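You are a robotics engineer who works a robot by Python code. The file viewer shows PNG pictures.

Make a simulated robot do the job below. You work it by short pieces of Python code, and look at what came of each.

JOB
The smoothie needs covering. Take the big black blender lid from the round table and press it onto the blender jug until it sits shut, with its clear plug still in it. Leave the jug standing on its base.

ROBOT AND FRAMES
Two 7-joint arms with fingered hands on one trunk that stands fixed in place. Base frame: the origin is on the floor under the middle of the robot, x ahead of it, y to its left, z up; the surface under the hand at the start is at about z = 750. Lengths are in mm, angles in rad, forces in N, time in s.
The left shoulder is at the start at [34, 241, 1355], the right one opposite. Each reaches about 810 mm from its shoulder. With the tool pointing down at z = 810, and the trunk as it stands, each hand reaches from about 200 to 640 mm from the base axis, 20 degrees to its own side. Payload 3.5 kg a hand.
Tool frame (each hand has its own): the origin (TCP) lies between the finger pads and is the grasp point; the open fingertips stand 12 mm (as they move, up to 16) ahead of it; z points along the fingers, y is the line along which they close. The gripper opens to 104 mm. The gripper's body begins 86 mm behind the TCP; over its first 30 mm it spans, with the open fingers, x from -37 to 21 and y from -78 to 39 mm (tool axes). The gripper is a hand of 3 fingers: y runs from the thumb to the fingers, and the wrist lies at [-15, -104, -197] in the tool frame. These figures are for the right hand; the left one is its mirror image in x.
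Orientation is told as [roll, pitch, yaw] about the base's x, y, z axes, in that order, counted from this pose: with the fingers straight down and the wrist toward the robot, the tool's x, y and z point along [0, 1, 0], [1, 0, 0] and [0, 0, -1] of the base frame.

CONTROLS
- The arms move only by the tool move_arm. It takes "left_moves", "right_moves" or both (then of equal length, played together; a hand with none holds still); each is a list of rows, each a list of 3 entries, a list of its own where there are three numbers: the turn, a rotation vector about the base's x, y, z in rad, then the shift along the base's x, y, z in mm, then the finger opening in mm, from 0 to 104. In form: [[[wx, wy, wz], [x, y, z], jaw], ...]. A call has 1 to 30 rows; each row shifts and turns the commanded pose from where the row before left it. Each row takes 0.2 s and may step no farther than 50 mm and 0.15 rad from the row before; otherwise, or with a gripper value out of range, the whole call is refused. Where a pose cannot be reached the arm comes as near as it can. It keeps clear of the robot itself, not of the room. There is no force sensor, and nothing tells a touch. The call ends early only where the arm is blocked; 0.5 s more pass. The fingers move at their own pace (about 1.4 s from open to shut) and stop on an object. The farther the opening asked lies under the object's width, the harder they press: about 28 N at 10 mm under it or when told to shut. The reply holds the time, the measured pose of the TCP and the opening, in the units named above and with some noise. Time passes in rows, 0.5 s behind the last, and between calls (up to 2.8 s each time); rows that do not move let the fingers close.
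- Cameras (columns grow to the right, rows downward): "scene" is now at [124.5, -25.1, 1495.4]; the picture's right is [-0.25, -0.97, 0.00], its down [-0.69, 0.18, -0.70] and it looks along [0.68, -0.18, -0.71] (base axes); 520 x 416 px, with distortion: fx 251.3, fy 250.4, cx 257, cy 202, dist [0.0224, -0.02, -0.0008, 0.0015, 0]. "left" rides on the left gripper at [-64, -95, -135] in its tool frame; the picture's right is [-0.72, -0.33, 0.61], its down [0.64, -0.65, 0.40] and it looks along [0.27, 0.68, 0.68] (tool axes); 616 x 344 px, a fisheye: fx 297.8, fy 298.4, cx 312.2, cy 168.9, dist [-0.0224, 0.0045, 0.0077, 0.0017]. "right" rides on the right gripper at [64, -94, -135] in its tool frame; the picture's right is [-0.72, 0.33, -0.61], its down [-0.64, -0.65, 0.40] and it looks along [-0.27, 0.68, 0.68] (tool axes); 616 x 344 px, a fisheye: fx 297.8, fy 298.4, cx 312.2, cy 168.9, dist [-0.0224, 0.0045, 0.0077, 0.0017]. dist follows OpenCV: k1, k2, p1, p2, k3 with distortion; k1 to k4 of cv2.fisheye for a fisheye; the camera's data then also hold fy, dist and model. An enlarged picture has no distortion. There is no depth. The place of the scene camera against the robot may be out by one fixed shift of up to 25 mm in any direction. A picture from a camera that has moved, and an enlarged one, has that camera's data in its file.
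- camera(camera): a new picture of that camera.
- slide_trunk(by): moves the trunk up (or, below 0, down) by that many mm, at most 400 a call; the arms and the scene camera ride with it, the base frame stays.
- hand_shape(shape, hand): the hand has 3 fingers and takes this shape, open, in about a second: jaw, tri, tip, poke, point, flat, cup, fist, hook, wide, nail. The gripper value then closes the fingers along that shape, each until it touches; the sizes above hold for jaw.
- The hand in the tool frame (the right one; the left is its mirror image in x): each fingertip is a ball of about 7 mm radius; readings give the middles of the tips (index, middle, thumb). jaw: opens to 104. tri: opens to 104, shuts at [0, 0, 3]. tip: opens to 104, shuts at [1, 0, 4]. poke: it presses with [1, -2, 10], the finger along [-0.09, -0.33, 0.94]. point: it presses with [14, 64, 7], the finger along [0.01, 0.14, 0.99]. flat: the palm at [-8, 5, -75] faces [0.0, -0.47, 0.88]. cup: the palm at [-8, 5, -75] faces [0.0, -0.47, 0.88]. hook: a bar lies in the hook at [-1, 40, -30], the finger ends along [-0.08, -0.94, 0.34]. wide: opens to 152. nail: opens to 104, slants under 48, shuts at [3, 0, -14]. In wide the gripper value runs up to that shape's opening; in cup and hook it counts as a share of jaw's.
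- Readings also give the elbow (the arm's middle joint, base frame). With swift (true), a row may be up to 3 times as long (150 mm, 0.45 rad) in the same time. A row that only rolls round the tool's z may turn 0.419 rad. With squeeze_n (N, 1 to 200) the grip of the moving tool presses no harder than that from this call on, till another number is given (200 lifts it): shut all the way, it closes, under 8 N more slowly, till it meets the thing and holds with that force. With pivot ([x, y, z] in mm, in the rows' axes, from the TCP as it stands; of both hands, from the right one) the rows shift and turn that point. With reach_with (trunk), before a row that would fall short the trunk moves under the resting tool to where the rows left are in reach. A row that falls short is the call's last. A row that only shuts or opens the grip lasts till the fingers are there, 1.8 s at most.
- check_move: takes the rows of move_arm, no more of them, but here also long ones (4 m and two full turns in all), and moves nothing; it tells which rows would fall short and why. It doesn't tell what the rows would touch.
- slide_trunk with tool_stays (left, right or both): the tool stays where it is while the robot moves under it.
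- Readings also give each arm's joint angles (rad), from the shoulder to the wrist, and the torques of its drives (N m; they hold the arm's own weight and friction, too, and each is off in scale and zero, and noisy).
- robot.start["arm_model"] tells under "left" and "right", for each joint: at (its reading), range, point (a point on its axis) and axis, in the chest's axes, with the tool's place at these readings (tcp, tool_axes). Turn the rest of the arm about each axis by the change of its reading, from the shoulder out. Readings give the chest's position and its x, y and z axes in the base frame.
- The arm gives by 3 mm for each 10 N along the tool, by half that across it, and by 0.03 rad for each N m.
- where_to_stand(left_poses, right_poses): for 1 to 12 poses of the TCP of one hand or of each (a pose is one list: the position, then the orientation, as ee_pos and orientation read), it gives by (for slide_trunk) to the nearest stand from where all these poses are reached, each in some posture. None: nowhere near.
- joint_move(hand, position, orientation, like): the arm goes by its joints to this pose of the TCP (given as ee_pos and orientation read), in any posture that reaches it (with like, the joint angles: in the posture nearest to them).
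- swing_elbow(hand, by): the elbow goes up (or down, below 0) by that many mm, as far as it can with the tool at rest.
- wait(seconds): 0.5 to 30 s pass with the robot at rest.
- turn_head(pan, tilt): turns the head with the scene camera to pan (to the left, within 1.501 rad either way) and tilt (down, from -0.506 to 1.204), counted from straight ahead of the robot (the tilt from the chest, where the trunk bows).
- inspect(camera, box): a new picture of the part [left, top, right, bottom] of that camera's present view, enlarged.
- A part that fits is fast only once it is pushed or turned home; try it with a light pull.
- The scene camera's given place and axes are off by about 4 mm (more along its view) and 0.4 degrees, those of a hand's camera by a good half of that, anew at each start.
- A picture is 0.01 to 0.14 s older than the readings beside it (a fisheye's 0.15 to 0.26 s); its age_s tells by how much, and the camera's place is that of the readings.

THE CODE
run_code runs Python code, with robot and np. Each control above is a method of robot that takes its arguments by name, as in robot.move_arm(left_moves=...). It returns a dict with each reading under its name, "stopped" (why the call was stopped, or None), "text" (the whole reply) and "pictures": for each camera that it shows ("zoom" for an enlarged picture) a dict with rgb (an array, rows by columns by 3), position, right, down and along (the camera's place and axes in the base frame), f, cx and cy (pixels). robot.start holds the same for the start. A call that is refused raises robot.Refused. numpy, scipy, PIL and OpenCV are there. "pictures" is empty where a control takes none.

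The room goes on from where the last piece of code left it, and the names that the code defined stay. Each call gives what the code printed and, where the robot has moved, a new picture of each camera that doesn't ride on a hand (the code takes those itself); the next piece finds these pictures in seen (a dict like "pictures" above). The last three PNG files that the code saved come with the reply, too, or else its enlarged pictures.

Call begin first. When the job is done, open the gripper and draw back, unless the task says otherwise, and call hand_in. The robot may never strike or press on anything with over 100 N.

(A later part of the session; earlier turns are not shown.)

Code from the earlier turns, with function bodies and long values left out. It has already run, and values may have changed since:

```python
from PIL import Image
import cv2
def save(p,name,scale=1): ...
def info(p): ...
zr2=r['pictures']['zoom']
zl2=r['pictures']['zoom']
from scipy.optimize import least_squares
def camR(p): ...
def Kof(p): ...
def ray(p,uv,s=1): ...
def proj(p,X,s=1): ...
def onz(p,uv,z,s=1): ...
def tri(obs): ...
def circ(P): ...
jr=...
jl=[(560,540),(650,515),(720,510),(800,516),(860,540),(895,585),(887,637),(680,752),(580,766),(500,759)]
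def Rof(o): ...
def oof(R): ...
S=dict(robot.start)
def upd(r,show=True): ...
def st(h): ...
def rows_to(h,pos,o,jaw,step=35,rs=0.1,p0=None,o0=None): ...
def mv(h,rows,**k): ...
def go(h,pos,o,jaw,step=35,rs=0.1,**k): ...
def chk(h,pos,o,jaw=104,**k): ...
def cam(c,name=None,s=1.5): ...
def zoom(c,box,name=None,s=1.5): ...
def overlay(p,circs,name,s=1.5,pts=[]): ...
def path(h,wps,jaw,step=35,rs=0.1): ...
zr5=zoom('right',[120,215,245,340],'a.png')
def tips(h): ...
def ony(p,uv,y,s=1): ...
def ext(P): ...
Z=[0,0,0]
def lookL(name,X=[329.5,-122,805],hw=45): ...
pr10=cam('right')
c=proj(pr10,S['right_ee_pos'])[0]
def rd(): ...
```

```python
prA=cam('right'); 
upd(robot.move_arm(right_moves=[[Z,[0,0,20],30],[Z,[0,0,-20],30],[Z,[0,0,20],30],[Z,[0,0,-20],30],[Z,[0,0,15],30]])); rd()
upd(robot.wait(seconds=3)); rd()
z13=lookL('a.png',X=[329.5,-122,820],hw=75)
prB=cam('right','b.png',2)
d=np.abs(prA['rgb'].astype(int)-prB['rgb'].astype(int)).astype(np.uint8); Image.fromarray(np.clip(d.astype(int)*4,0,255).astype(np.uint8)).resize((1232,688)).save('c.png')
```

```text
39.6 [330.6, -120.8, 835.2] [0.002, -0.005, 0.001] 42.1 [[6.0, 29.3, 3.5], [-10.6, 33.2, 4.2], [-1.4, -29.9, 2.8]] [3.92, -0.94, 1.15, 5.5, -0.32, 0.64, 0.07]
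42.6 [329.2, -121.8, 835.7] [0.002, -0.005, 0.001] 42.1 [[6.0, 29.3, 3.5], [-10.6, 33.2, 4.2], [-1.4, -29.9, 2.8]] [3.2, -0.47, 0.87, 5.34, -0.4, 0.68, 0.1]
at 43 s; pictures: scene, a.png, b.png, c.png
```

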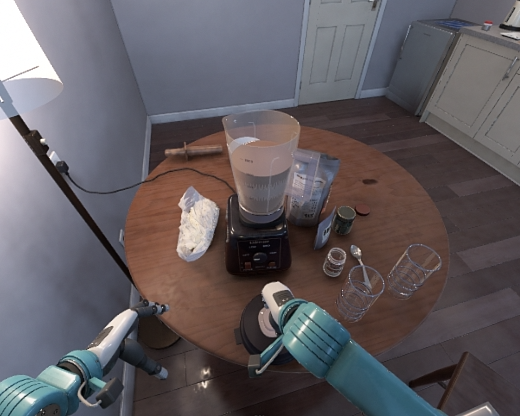

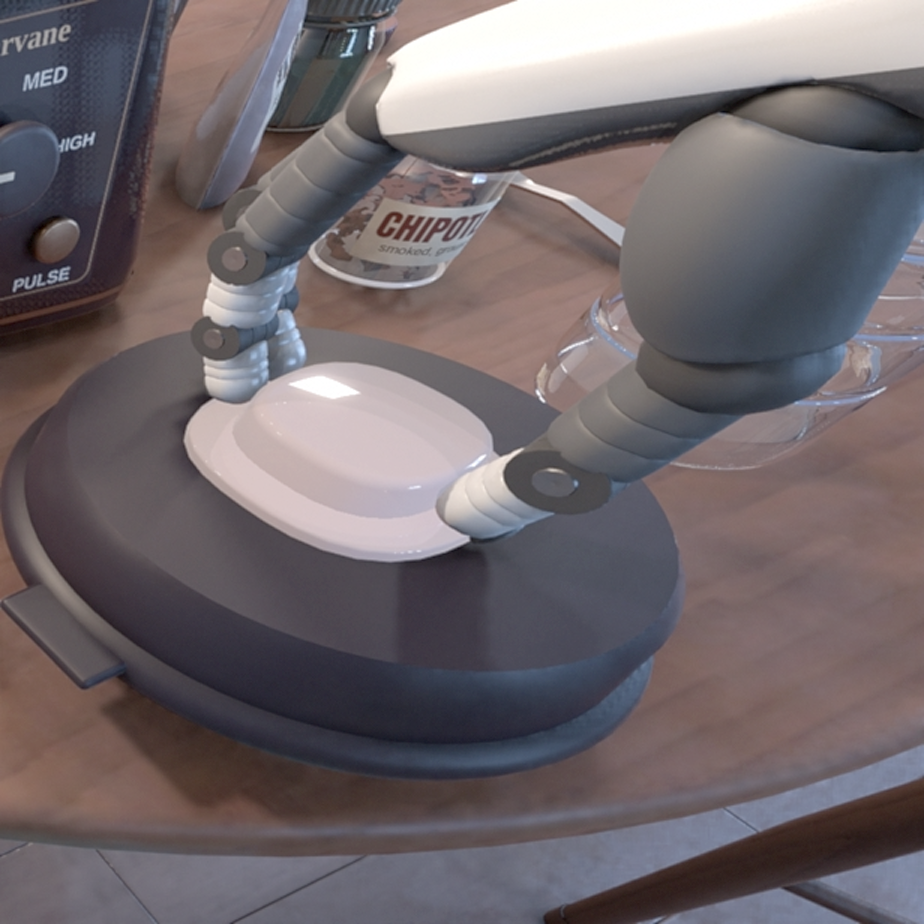

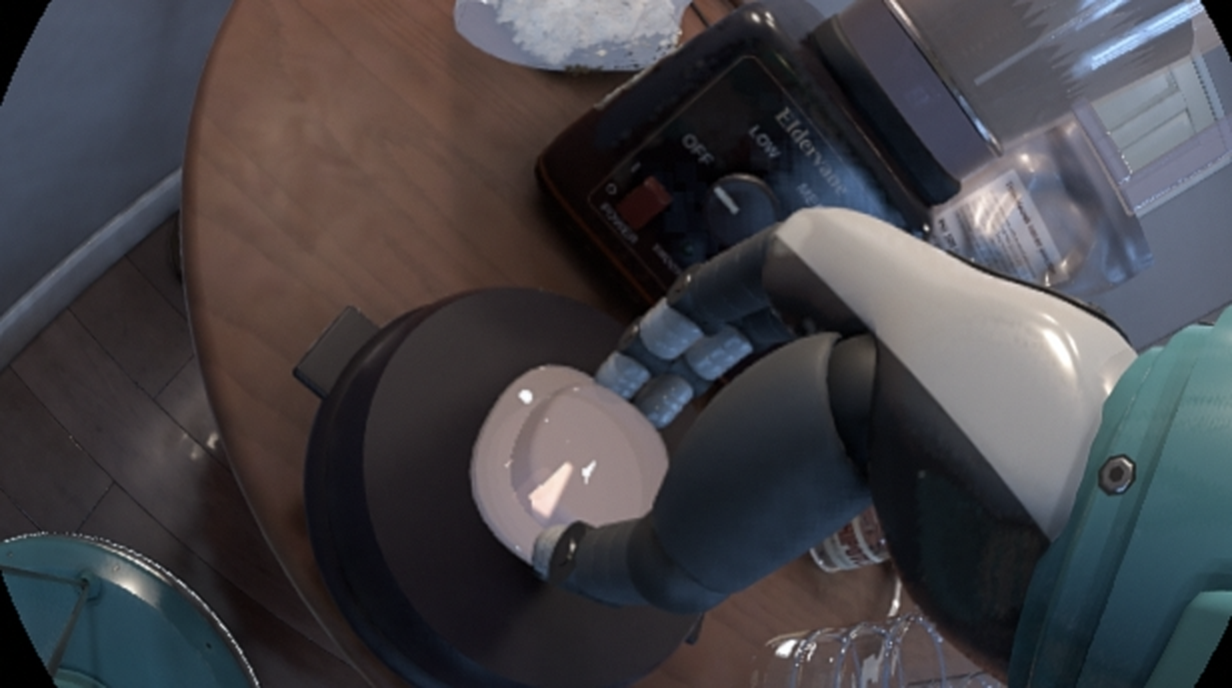

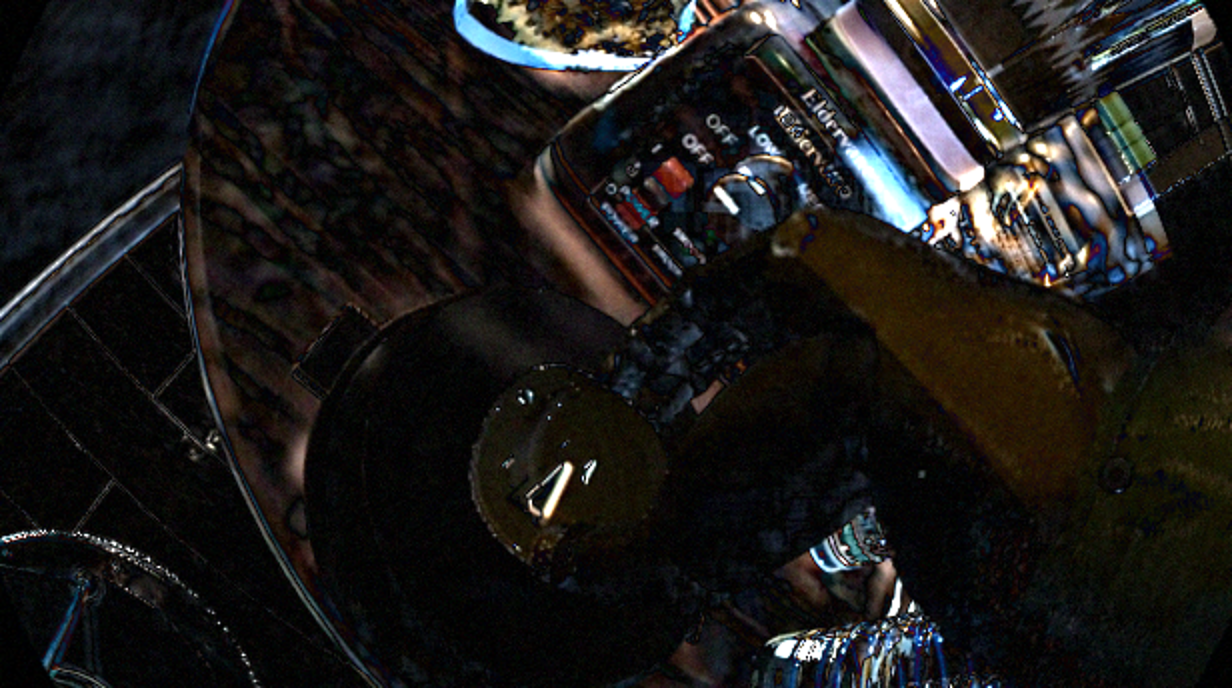

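```python
upd(robot.move_arm(right_moves=[[Z,[1,0,5],30]]*8)); rd()
upd(robot.slide_trunk(by=270)); st('right'); st('left'); rd()
chk('left',[470,100,1100],[-0.5,-0.7,0])
prC=cam('right','b.png',2)
```

```text
44.4 [339.1, -121.0, 874.3] [0.002, -0.007, 0.001] 42.1 [[6.0, 29.3, 3.5], [-10.6, 33.2, 4.2], [-1.4, -29.9, 2.8]] [4.15, -1.18, 1.27, 4.92, -0.32, 0.63, 0.08]
right t 48.1 pos [338.1, -121.6, 1144.6] ori [0.002, -0.005, 0.001] w 41.8 elbow [1.2, -248.9, 1229.2] q [-0.15, 0.068, -0.445, 2.239, -0.269, -1.475, 0.391] chest [2.8, -0.4, 1535.5]
left t 48.1 pos [336.1, 103.6, 1137.2] ori [-0.546, 0.003, -0.006] w 103.6 elbow [-13.1, 342.1, 1250.4] q [-0.22, 0.368, -0.319, 2.189, 0.386, -1.03, 0.648] chest [2.8, -0.4, 1535.5]
48.1 [338.1, -121.6, 1144.6] [0.002, -0.005, 0.001] 41.8 [[6.0, 29.3, 3.5], [-10.6, 33.2, 4.2], [-1.4, -29.9, 2.8]] [5.23, -2.41, 0.0, 5.38, -0.26, 0.67, 0.04]
every row is in reach
left fingertips at the last pose, as now bent (base frame): [[514.0, 93.0, 1139.0], [521.0, 108.0, 1132.0], [426.0, 99.0, 1062.0]]
at 48 s; pictures: scene, b.png
```

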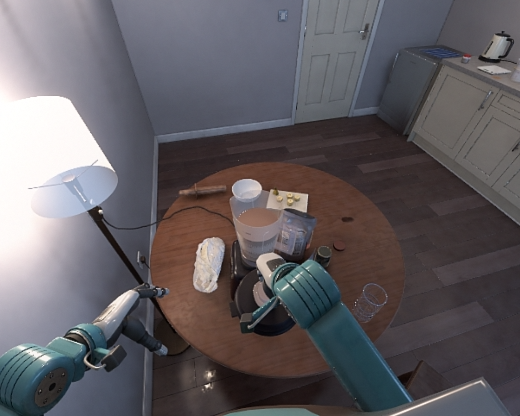

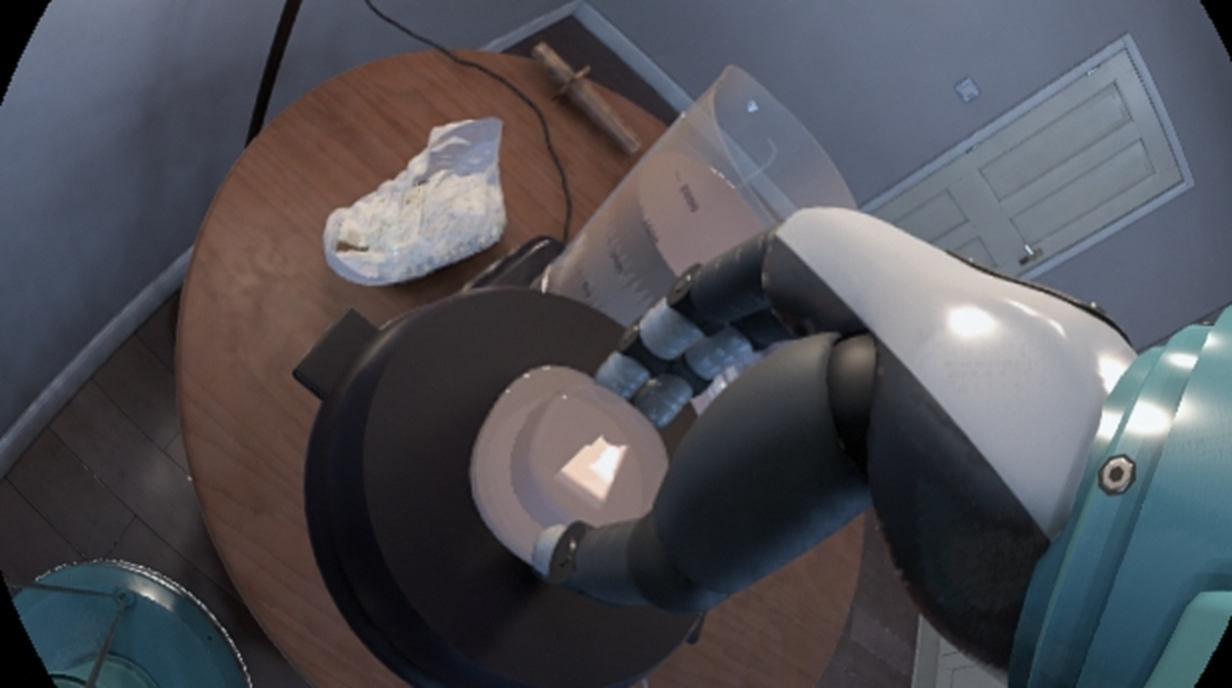

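```python
upd(robot.slide_trunk(by=100)); st('right')
go('left',[410,90,1170],[-0.5,-0.35,0],104)
if S['left_elbow'][1]<360:
    go('left',[470,90,1105],[-0.5,-0.7,0],104)
plD=cam('left'); print(info(plD))
overlay(plD,[(579,-162,1151,74.5)],'a.png',2)
```

```text
right t 49.9 pos [338.1, -120.5, 1244.1] ori [0.002, -0.003, 0.001] w 41.8 elbow [22.3, -293.6, 1338.7] q [-0.068, 0.222, -0.559, 2.231, -0.206, -1.511, 0.574] chest [-0.5, 0.2, 1636.5]
left t 51.3 pos [410.6, 90.1, 1172.8] ori [-0.502, -0.351, -0.001] w 103.6 elbow [0.1, 307.4, 1341.3] q [-0.148, 0.26, -0.4, 1.735, 0.225, -0.391, 0.48] chest [-0.4, 0.3, 1636.6]
left t 52.9 pos [468.3, 90.1, 1104.6] ori [-0.509, -0.697, 0.009] w 103.6 elbow [77.6, 272.2, 1344.6] q [0.11, 0.152, -0.511, 0.955, 0.178, 0.431, 0.426] chest [-0.5, -0.1, 1636.3]
{'position': [299.6, 97.0, 1157.8], 'right': [-0.124, -0.9275, -0.3525], 'down': [-0.0773, 0.3633, -0.9285], 'along': [0.9893, -0.0879, -0.1167], 'f': 297.8, 'cx': 312.2, 'cy': 168.9, 'fy': 298.4, 'dist': [-0.0224, 0.0045, 0.0077, 0.0017], 'model': 'fisheye', 'age_s': 0.195}
at 53 s; pictures: scene, a.png
```

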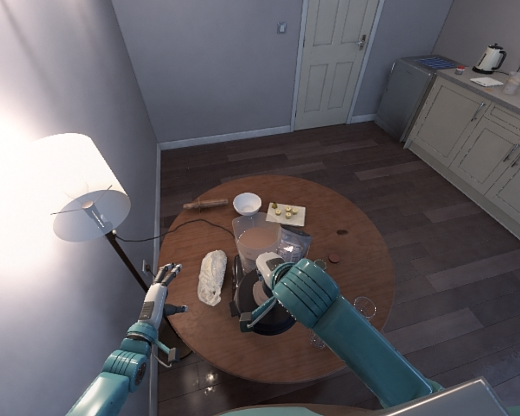

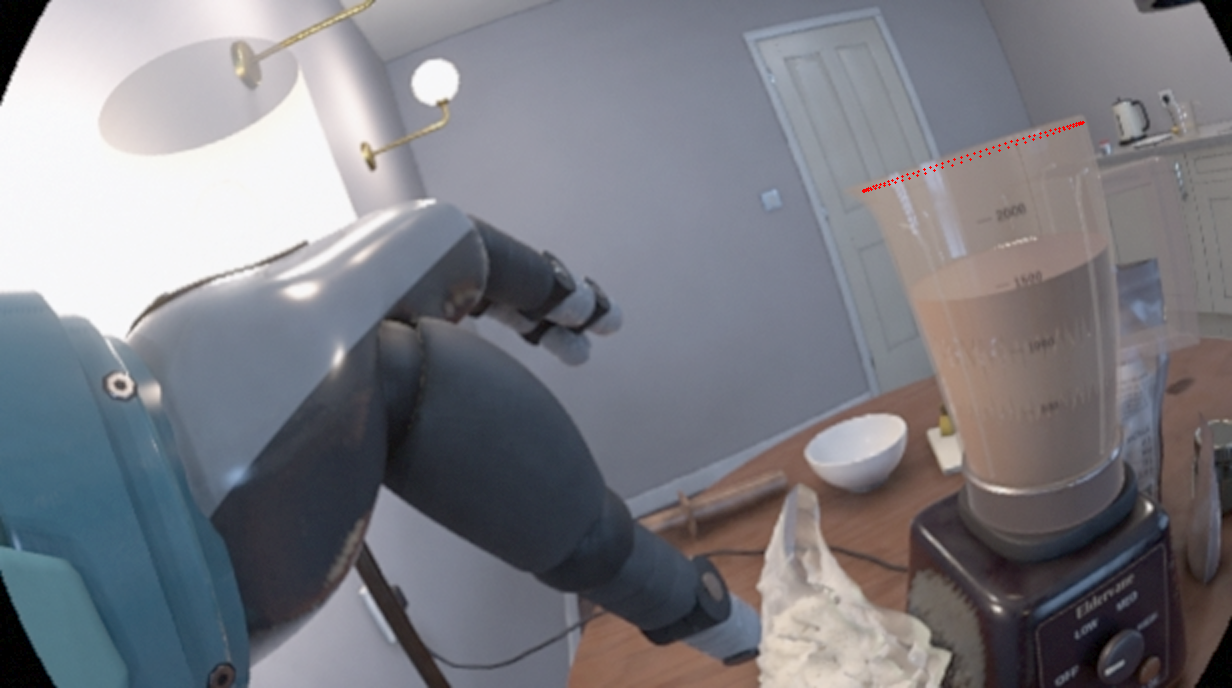

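```python
chk('right',[500,-290,1260],[0,0,0],30)
go('right',[500,-290,1260],[0,0,0],30,step=15)
upd(robot.wait(seconds=0.5)); rd()
prE=cam('right'); SE=dict(S)
overlay(prE,[(579,-162,1151,74.5)],'a.png',2)
c=proj(prE,[579,-162,1151])[0]; zrE=zoom('right',[c[0]-85,max(0,c[1]-85),c[0]+85,max(0,c[1]-85)+170]); overlay(zrE,[(579,-162,1151,74.5)],'b.png',1.5)
plE=cam('left'); c=proj(plE,np.array(S['right_ee_pos'])+[0,0,-35])[0]; print(c)
zlE=zoom('left',[c[0]-60,max(0,c[1]-50),min(616,c[0]+60),max(0,c[1]-50)+100]); overlay(zlE,[],'c.png',1.5)
```

```text
every row is in reach
right fingertips at the last pose, as now bent (base frame): [[530.0, -285.0, 1256.0], [533.0, -302.0, 1256.0], [470.0, -292.0, 1257.0]]
right t 56.6 pos [499.9, -291.2, 1260.6] ori [0.002, -0.005, 0.001] w 41.8 elbow [131.6, -365.7, 1387.0] q [0.312, 0.44, -0.199, 1.728, 0.349, -1.302, 0.255] chest [-0.1, 0.5, 1635.3]
57.1 [499.7, -290.9, 1260.4] [0.002, -0.005, 0.001] 41.8 [[6.0, 29.3, 3.5], [-10.6, 33.2, 4.2], [-1.4, -29.9, 2.8]] [10.59, 3.79, 3.27, 4.69, -0.14, 0.79, 0.12]
[564.3971364   -6.59036131]
at 57 s; pictures: scene, a.png, b.png, c.png
```

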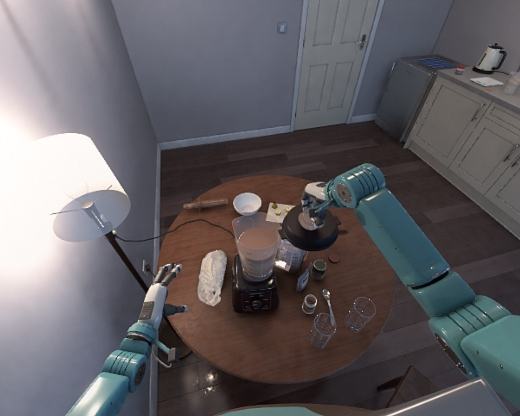

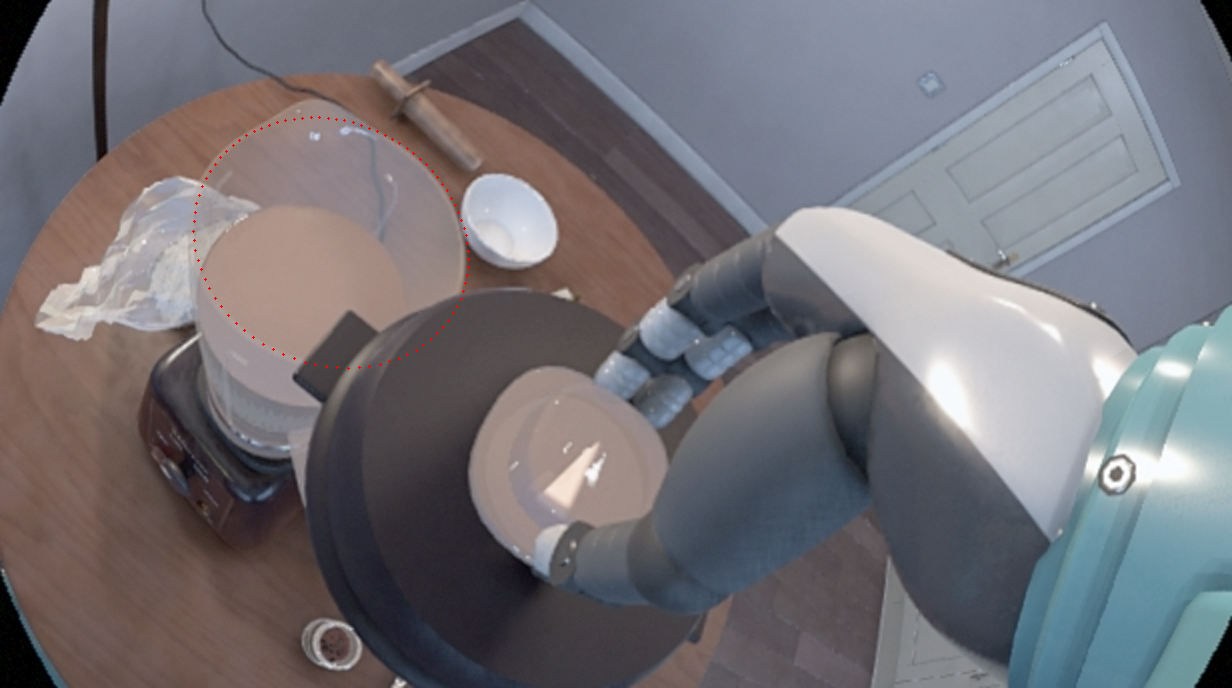

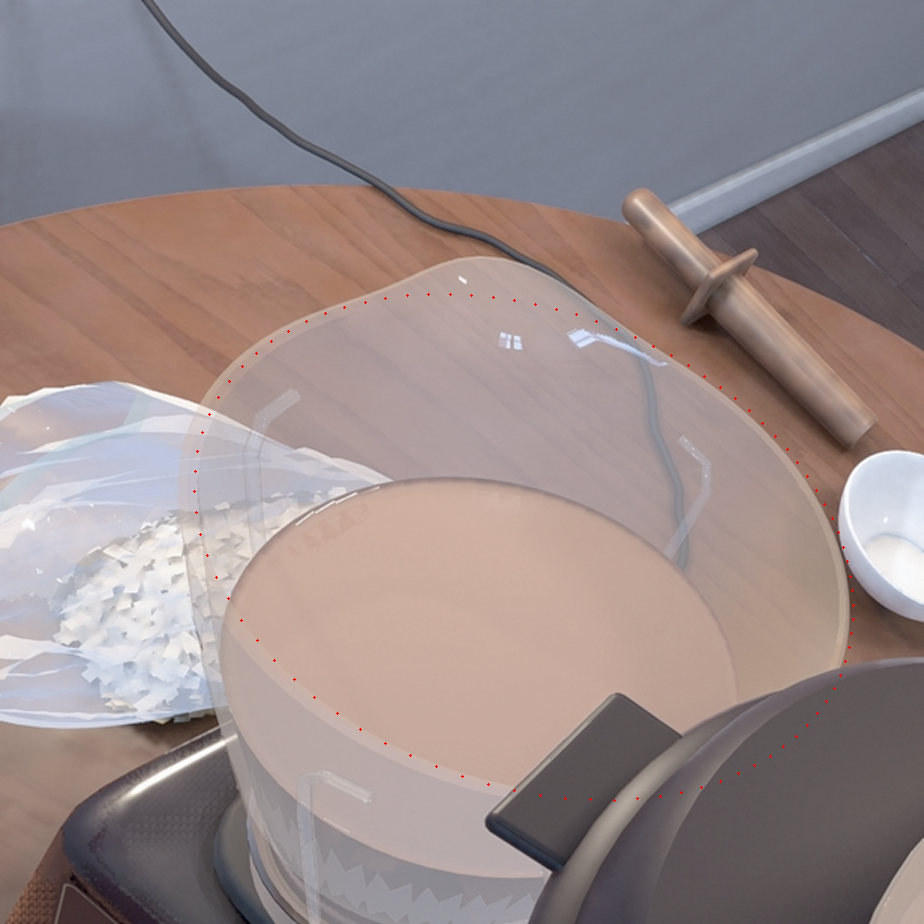

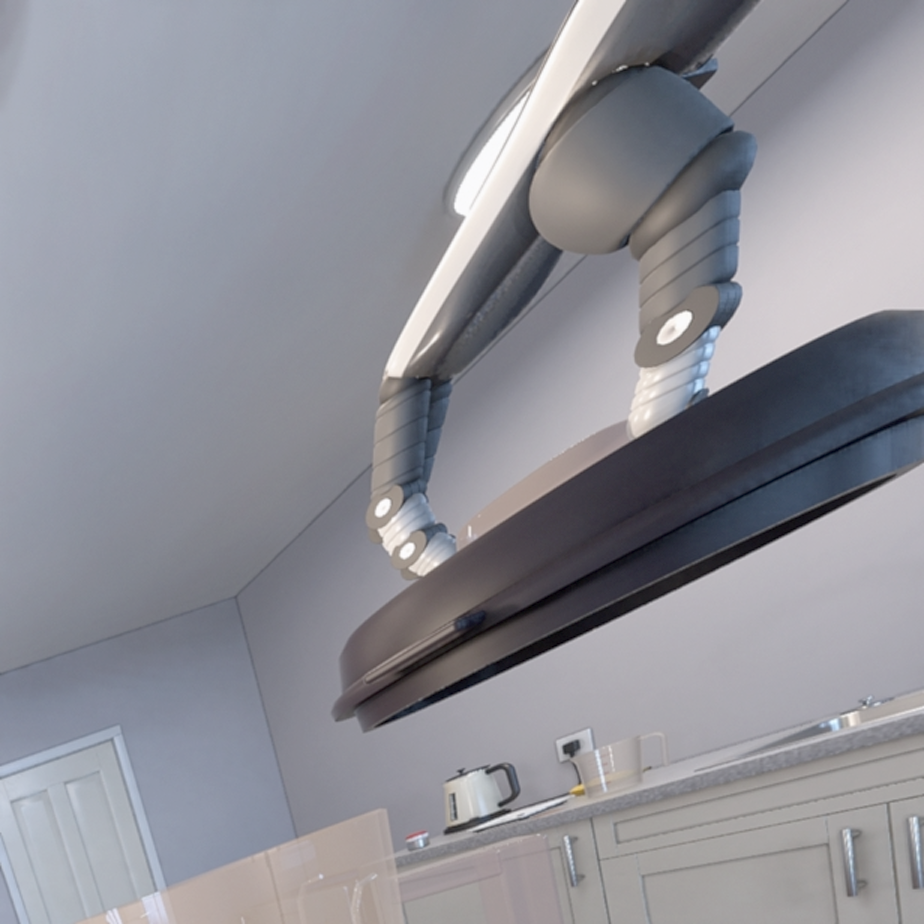

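```python
zrF=zoom('right',[140,135,350,344]); 
def boost(p,name,s=1.5,g=0.55):
    im=cv2.resize(np.asarray(p['rgb']).astype(np.uint8),None,fx=s,fy=s,interpolation=cv2.INTER_CUBIC)
    Image.fromarray((255*(im/255.)**g).astype(np.uint8)).save(name)
boost(zrF,'a.png')
im=cv2.resize(np.asarray(zrE['rgb']).astype(np.uint8),None,fx=1.5,fy=1.5,interpolation=cv2.INTER_CUBIC)
lab=cv2.cvtColor(im,cv2.COLOR_RGB2LAB); lab[...,0]=cv2.createCLAHE(4,(6,6)).apply(lab[...,0]); Image.fromarray(cv2.cvtColor(lab,cv2.COLOR_LAB2RGB)).save('b.png')
T=np.array(S['right_ee_pos'])
overlay(zrF,[(T[0]-1.1,T[1]-3.1,T[2]-16.2,66.5),(T[0]-1.1,T[1]-3.1,T[2]-48.2,79)],'c.png')
```

```text
at 57 s; pictures: a.png, b.png, c.png
```

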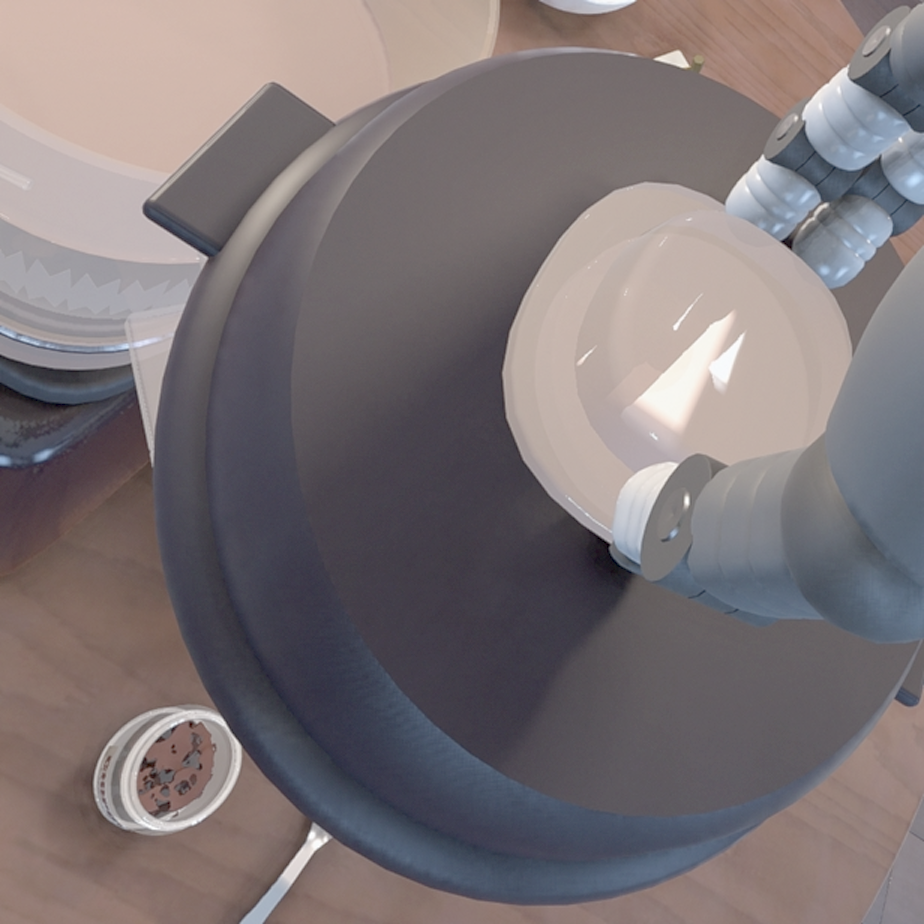

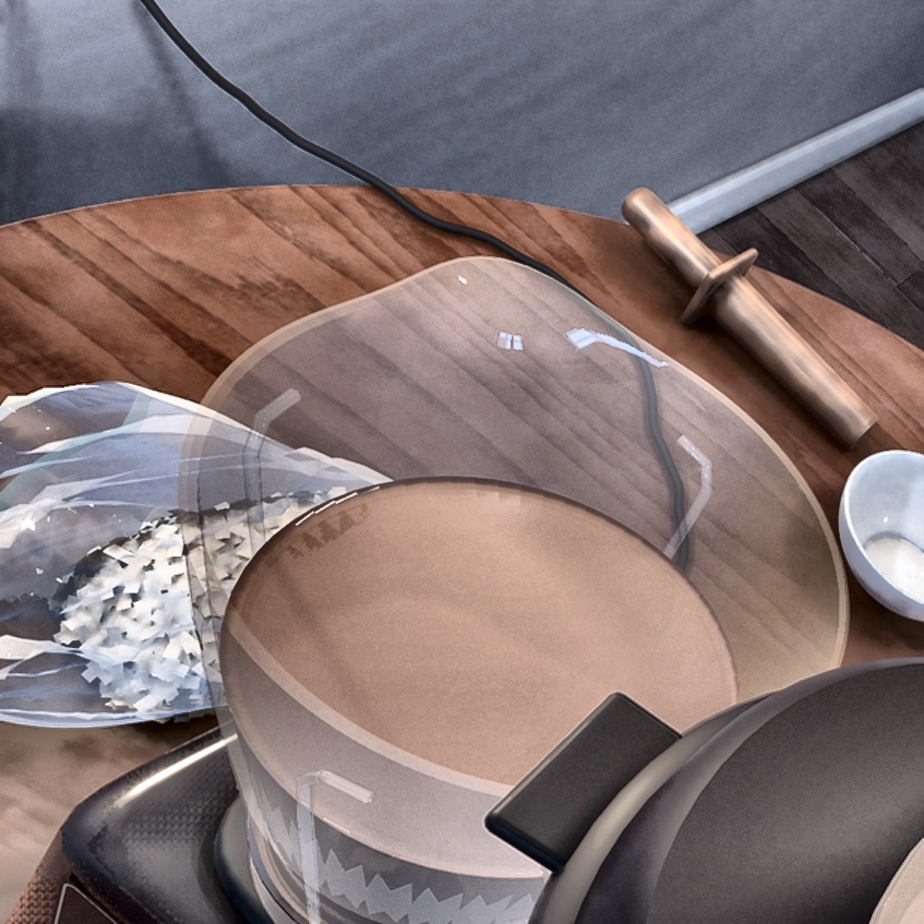

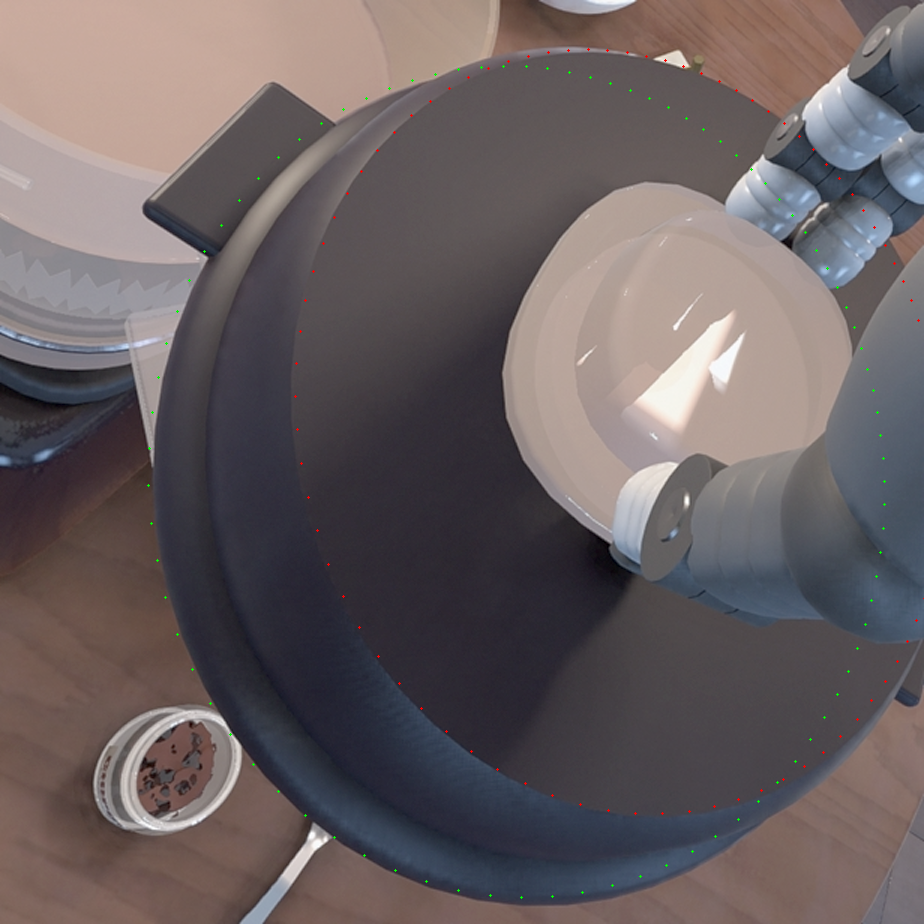

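```python
jE=[(180,470),(192,420),(220,373),(270,333),(310,315),(700,376),(750,413),(800,469),(835,531),(850,595),(841,660),(250,660),(300,700),(350,735),(400,762),(490,797)]
for z in [1146,1150,1154,1158]:
    print(z,circ(onz(zrE,jE,z,1.5)),circ(onz(zr2,jr,z,1.5)),circ(onz(zl2,jl,z,1.5)))
lt=[(291,400),(298,310),(325,228),(380,148),(450,88),(520,59),(600,54),(680,68),(750,100),(305,505),(340,600),(400,690),(480,760),(560,798),(660,816),(750,802)]
for dz in [-14,-16,-18]:
    print(dz,circ(onz(zrF,lt,T[2]+dz,1.5))-[T[0],T[1],0,0])
def fitc(obs,r,x0):
    def f(x):
        n=np.array([x[3],x[4],1]);n/=np.linalg.norm(n);e=[]
        for p,uv,s in obs:
            d=ray(p,uv,s);o=np.array(p['position']);P=o+d*(((x[:3]-o)@n)/(d@n))[:,None]
            e+=list(np.linalg.norm(P-x[:3],axis=1)-r)
        return e
    s=least_squares(f,x0); return s.x.round(3),np.std(s.fun).round(2)
print(fitc([(zrF,lt,1.5)],66.5,[T[0],T[1],T[2]-16,0,0]),T)
print(fitc([(zr5,[(253,410),(270,290),(330,190),(420,118),(520,80),(620,72),(720,100),(800,175),(845,280),(845,400),(790,520),(700,610),(600,655),(500,666),(390,637),(300,555)],1.5)],66.5,[329,-122,795,0,0]))
```

```text
1146 [ 5.806e+02 -1.601e+02  7.680e+01  4.000e-01] [ 580.1 -158.6   75.     0.6] [ 582.6 -166.8   77.3    0.6]
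1150 [ 5.778e+02 -1.612e+02  7.560e+01  4.000e-01] [ 577.1 -160.5   74.2    0.6] [ 580.7 -163.7   76.1    0.6]
1154 [ 5.751e+02 -1.623e+02  7.440e+01  4.000e-01] [ 574.2 -162.4   73.3    0.6] [ 578.7 -160.6   74.9    0.6]
1158 [ 5.723e+02 -1.634e+02  7.310e+01  4.000e-01] [ 571.2 -164.3   72.5    0.6] [ 576.8 -157.5   73.7    0.6]
-14 [-3.1 -2.  65.5  0.3]
-16 [-1.9 -2.9 66.3  0.3]
-18 [-0.7 -3.7 67.2  0.3]
(array([ 4.981510e+02, -2.937440e+02,  1.245304e+03,  6.000000e-03,
        4.100000e-02]), np.float64(0.15)) [ 499.7 -290.9 1260.4]
(array([ 3.27375e+02, -1.21495e+02,  8.00085e+02,  6.30000e-02,
        1.00000e-02]), np.float64(0.39))
at 57 s; pictures: none, as the robot has not moved
```

```python
upd(robot.slide_trunk(by=-170,tool_stays='both')); st('right'); st('left')
go('right',[580,-159,1255],[0,0,0],30,step=15)
go('right',[580,-159,1230],[0,0,0],30,step=8); rd()
def level_view(p,target,half,name,px=900,g=0.7):
    # resample picture p to an upright virtual camera aimed at target; half = half width in mm
    o=np.array(p['position']);a=np.array(target,float)-o;D=np.linalg.norm(a);a/=D
    r=np.cross(a,[0,0,1]);r/=np.linalg.norm(r);dn=np.cross(a,r)
    H=int(px*0.6);f=px/2*D/half
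    u,v=np.meshgrid(np.arange(px)-px/2,np.arange(H)-H/2)
    X=o+(a+u.reshape(-1,1)/f*r+v.reshape(-1,1)/f*dn)*D
    m=proj(p,X).reshape(H,px,2).astype(np.float32)
    im=cv2.remap(np.asarray(p['rgb']).astype(np.uint8),m[...,0],m[...,1],cv2.INTER_CUBIC)
    q=dict(rgb=im,position=o.tolist(),right=r.tolist(),down=dn.tolist(),along=a.tolist(),f=f,cx=px/2,cy=H/2)
    Image.fromarray((255*(im/255.)**g).astype(np.uint8)).save(name); return q
def side(c,target,half,name,px=1100):
    p=cam(c);o=np.array(p['position']);cc=proj(p,target)[0];D=np.linalg.norm(np.array(target)-o)
    h=half/D*p['f']*1.08;W,Hh=p['rgb'].shape[1],p['rgb'].shape[0]
    z=zoom(c,[max(0,cc[0]-h),max(0,cc[1]-h*0.8),min(W,cc[0]+h),min(Hh,cc[1]+h*0.8)])
    return level_view(z,target,half,name,px)
vl=side('left',[578,-162,1165],105,'a.png')
vs=side('scene',[590,-152,1165],115,'b.png')
```

```text
right t 60.1 pos [499.5, -291.3, 1261.1] ori [0.002, -0.005, 0.001] w 41.8 elbow [203.7, -378.5, 1264.9] q [0.637, 0.487, -0.159, 1.934, 0.492, -1.798, 0.309] chest [3.7, 1.1, 1467.4]
left t 60.1 pos [469.6, 90.8, 1104.5] ori [-0.508, -0.701, 0.008] w 103.6 elbow [23.7, 301.1, 1170.3] q [-0.087, 0.236, -0.354, 1.827, 0.178, -0.227, 0.393] chest [3.7, 1.1, 1467.4]
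right t 62.7 pos [581.6, -159.2, 1253.7] ori [-0.003, 0.003, 0.002] w 36.5 elbow [271.8, -292.0, 1301.7] q [0.911, 0.216, -0.492, 1.531, 0.309, -1.66, 0.468] chest [3.8, 1.2, 1467.2]
right t 63.7 pos [579.0, -158.4, 1230.6] ori [0.0, 0.002, 0.002] w 36.5 elbow [262.1, -292.9, 1292.2] q [0.859, 0.223, -0.497, 1.536, 0.293, -1.613, 0.473] chest [3.6, 1.1, 1467.2]
63.7 [579.0, -158.4, 1230.6] [0.0, 0.002, 0.002] 36.5 [[5.6, 25.8, 3.9], [-10.4, 25.3, 4.1], [-1.5, -27.2, 2.6]] [16.05, -0.48, 3.45, 3.83, -0.33, 0.77, 0.07]
at 64 s; pictures: scene, a.png, b.png
```

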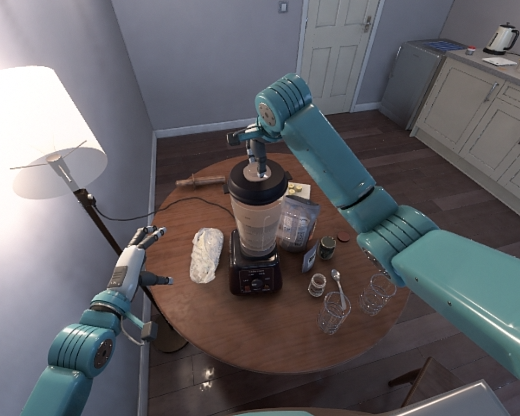

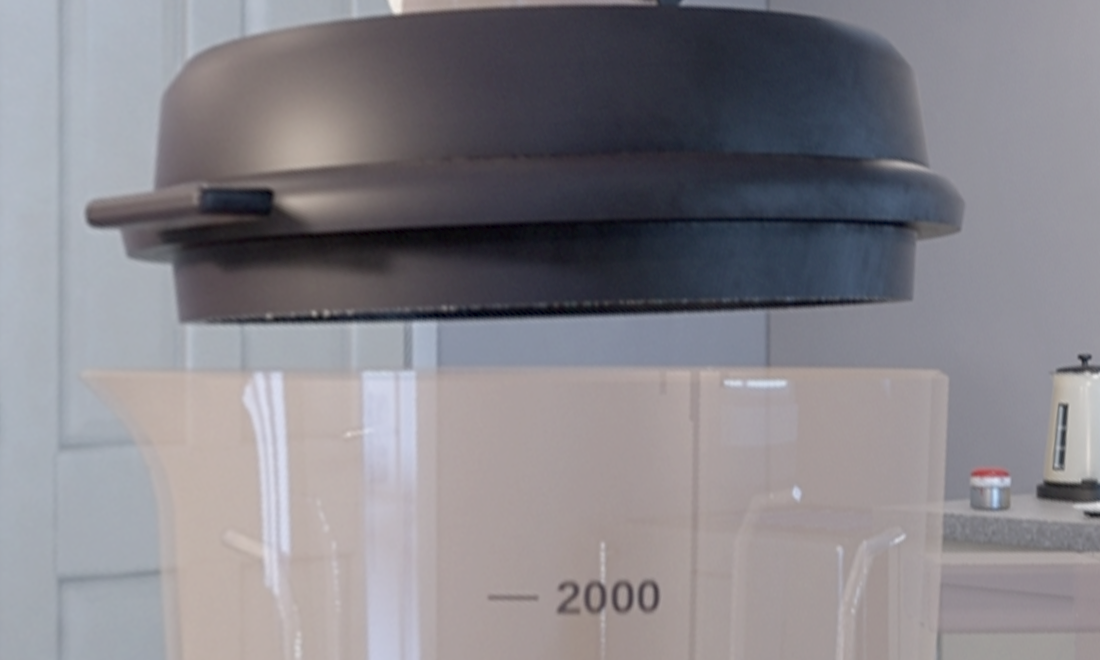

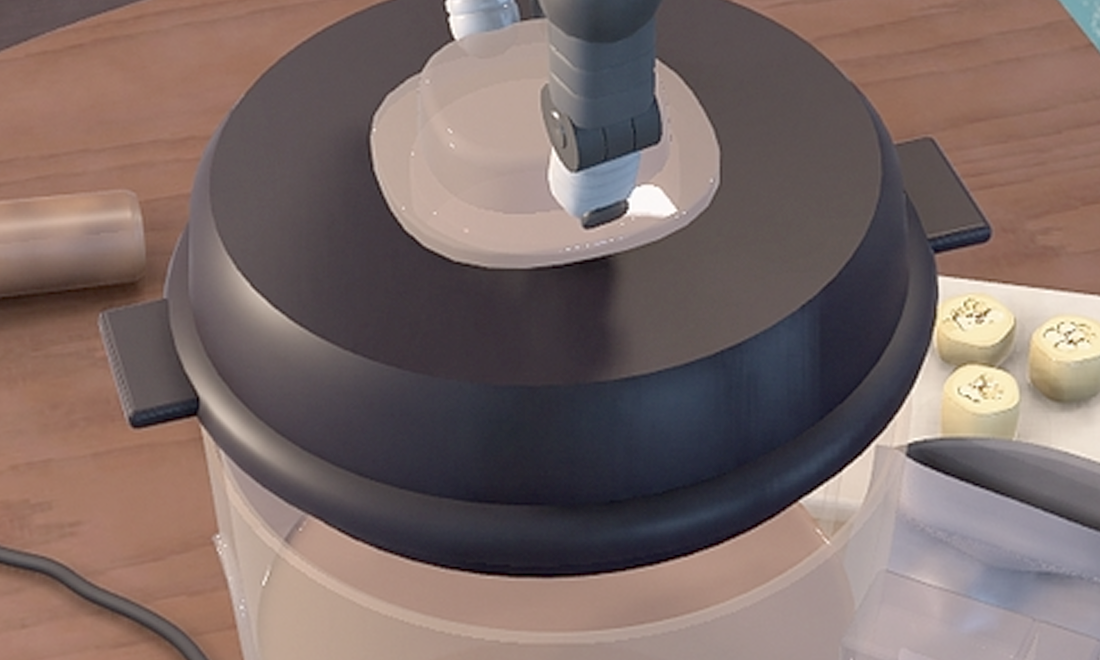

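```python
w=np.array([0.024,-0.0225,0])
rows=[[(w/2).tolist(),[-1.0,-0.7,-2.5],30]]*2+[[Z,[0,0,-3],30]]*4
upd(robot.move_arm(right_moves=rows)); rd()
vl=side('left',[578,-162,1175],105,'a.png')
vs=side('scene',[590,-152,1165],115,'b.png')
```

```text
65.3 [576.9, -159.6, 1213.5] [0.027, -0.019, 0.003] 36.5 [[5.6, 25.8, 3.9], [-10.4, 25.3, 4.1], [-1.5, -27.2, 2.6]] [14.8, 0.52, 3.55, 4.56, -0.33, 0.77, 0.17]
at 65 s; pictures: scene, a.png, b.png
```

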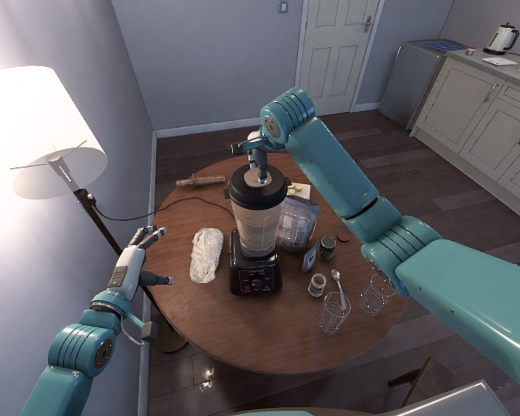

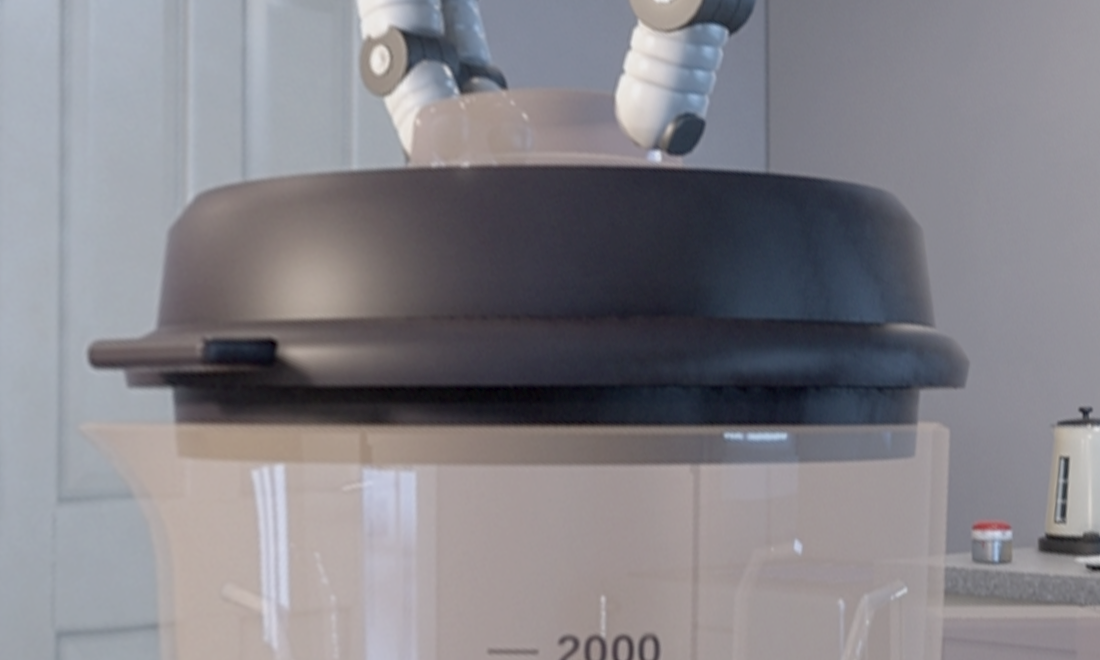

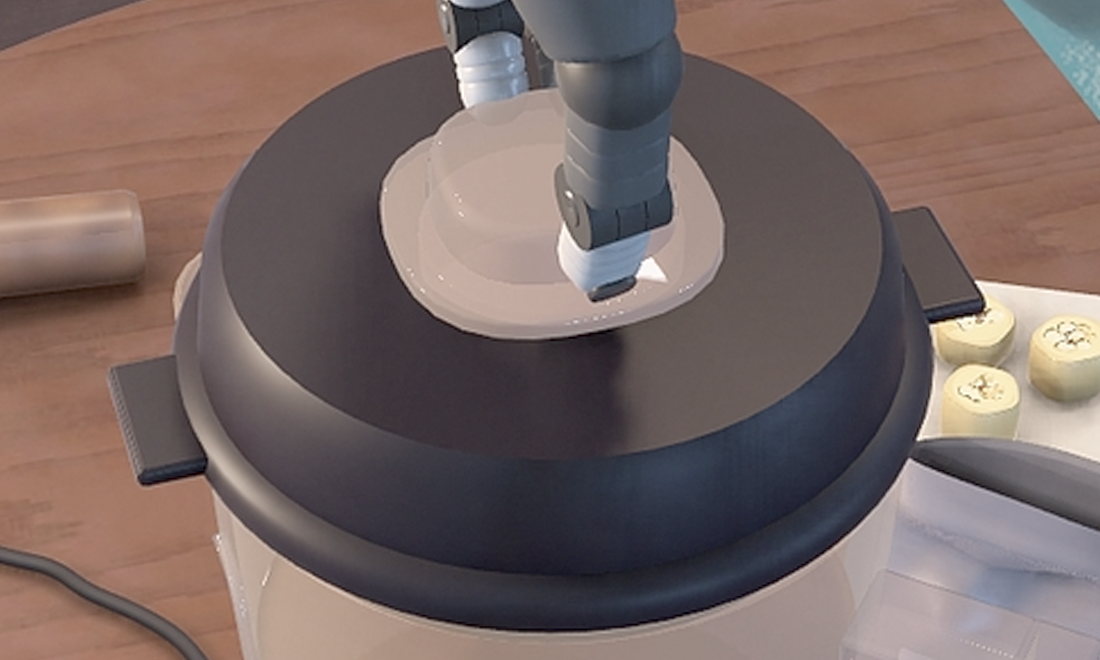

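```python
for i in range(3):
    upd(robot.move_arm(right_moves=[[Z,[-0.1,-0.2,-2.5],30]])); rd()
vl=side('left',[578,-162,1175],105,'a.png')
```

```text
65.7 [576.7, -160.9, 1211.5] [0.027, -0.019, 0.003] 36.5 [[5.6, 25.8, 3.9], [-10.4, 25.3, 4.1], [-1.5, -27.2, 2.6]] [14.84, 0.49, 3.36, 4.23, -0.35, 0.86, 0.1]
66.2 [576.5, -159.6, 1208.7] [0.027, -0.019, 0.003] 36.5 [[5.6, 25.8, 3.9], [-10.4, 25.3, 4.1], [-1.5, -27.2, 2.6]] [14.8, 0.59, 3.16, 4.12, -0.32, 0.83, 0.12]
66.9 [575.3, -160.4, 1207.0] [0.027, -0.021, 0.004] 36.8 [[5.7, 25.8, 4.2], [-10.4, 25.3, 4.1], [-1.5, -27.2, 2.6]] [13.63, 1.68, 3.2, 3.46, -0.43, 0.17, 0.06]
at 67 s; pictures: scene, a.png
```

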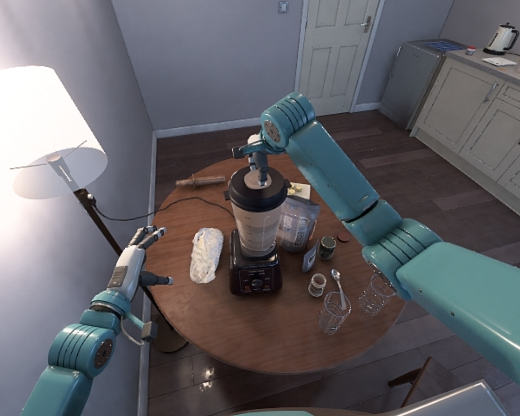

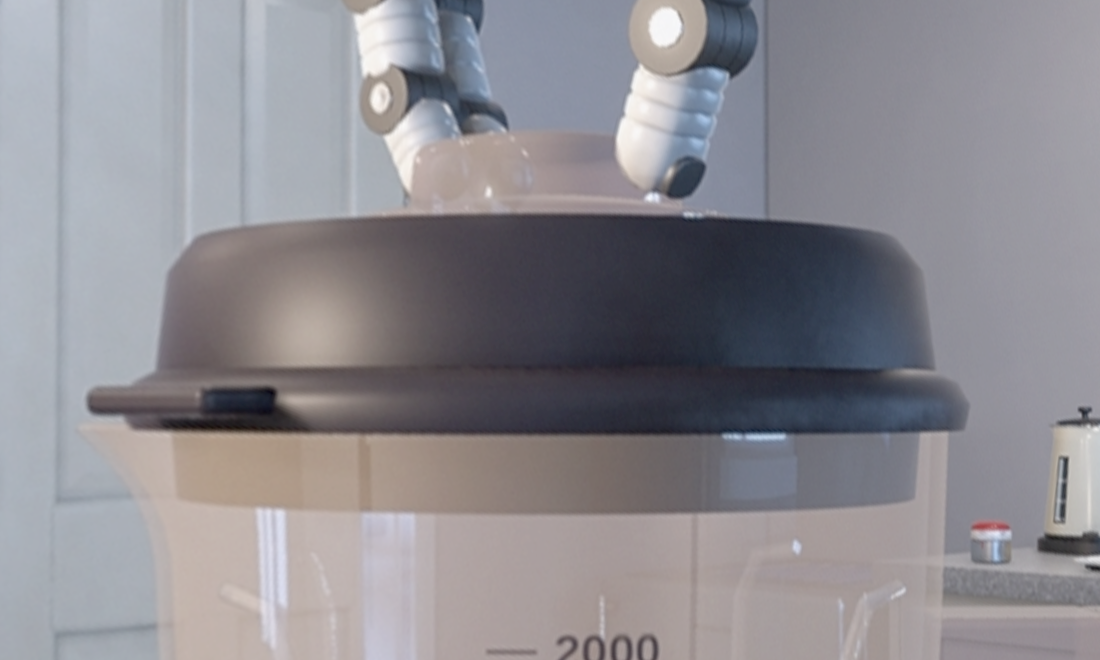

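```python
upd(robot.move_arm(right_moves=[[Z,[0,0,1],36.5]]));
upd(robot.move_arm(right_moves=[[Z,Z,58]]*2)); rd()
upd(robot.move_arm(right_moves=[[Z,[0,0,6],58]]*3)); rd()
vl0=side('left',[578,-162,1175],105,'a.png')
go('right',[578.5,-161,1222],[0,0,0],80,step=8)
upd(robot.move_arm(right_moves=[[Z,Z,80]]*2)); rd()
go('right',[578.5,-161,1206],[0,0,0],80,step=5); rd()
vl=side('left',[578,-162,1175],105,'b.png')
vs=side('scene',[590,-152,1175],115,'c.png')
```

```text
68.9 [575.4, -160.4, 1206.8] [0.027, -0.019, 0.003] 57.8 [[6.2, 35.6, 4.0], [-11.2, 36.1, 3.8], [0.6, -36.6, 2.6]] [14.52, -0.08, 3.11, 3.99, -0.23, 0.59, 0.09]
70.0 [576.4, -159.6, 1223.5] [0.027, -0.019, 0.003] 57.9 [[6.2, 35.6, 4.0], [-11.2, 36.1, 3.8], [0.6, -36.6, 2.6]] [14.58, -0.17, 3.26, 4.23, -0.17, 0.53, 0.08]
right t 70.6 pos [577.3, -161.2, 1223.8] ori [-0.004, 0.004, -0.008] w 79.7 elbow [264.9, -293.3, 1286.0] q [0.845, 0.229, -0.497, 1.536, 0.283, -1.604, 0.475] chest [3.6, 1.4, 1467.3]
71.1 [577.2, -161.1, 1223.8] [-0.005, 0.003, -0.004] 80.9 [[6.5, 46.7, 3.8], [-10.6, 46.4, 4.1], [0.4, -47.7, 3.4]] [14.14, 0.41, 3.18, 3.71, -0.23, 0.61, 0.09]
right t 72.3 pos [578.2, -162.7, 1206.5] ori [0.004, 0.001, 0.004] w 80.9 elbow [254.0, -299.2, 1277.8] q [0.812, 0.232, -0.497, 1.524, 0.283, -1.552, 0.469] chest [3.5, 1.3, 1467.2]
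72.3 [578.2, -162.7, 1206.5] [0.004, 0.001, 0.004] 80.9 [[6.5, 46.7, 3.8], [-10.6, 46.4, 4.1], [0.4, -47.7, 3.4]] [13.92, 0.63, 3.08, 3.91, -0.24, 0.64, 0.09]
at 72 s; pictures: scene, a.png, b.png, c.png
```

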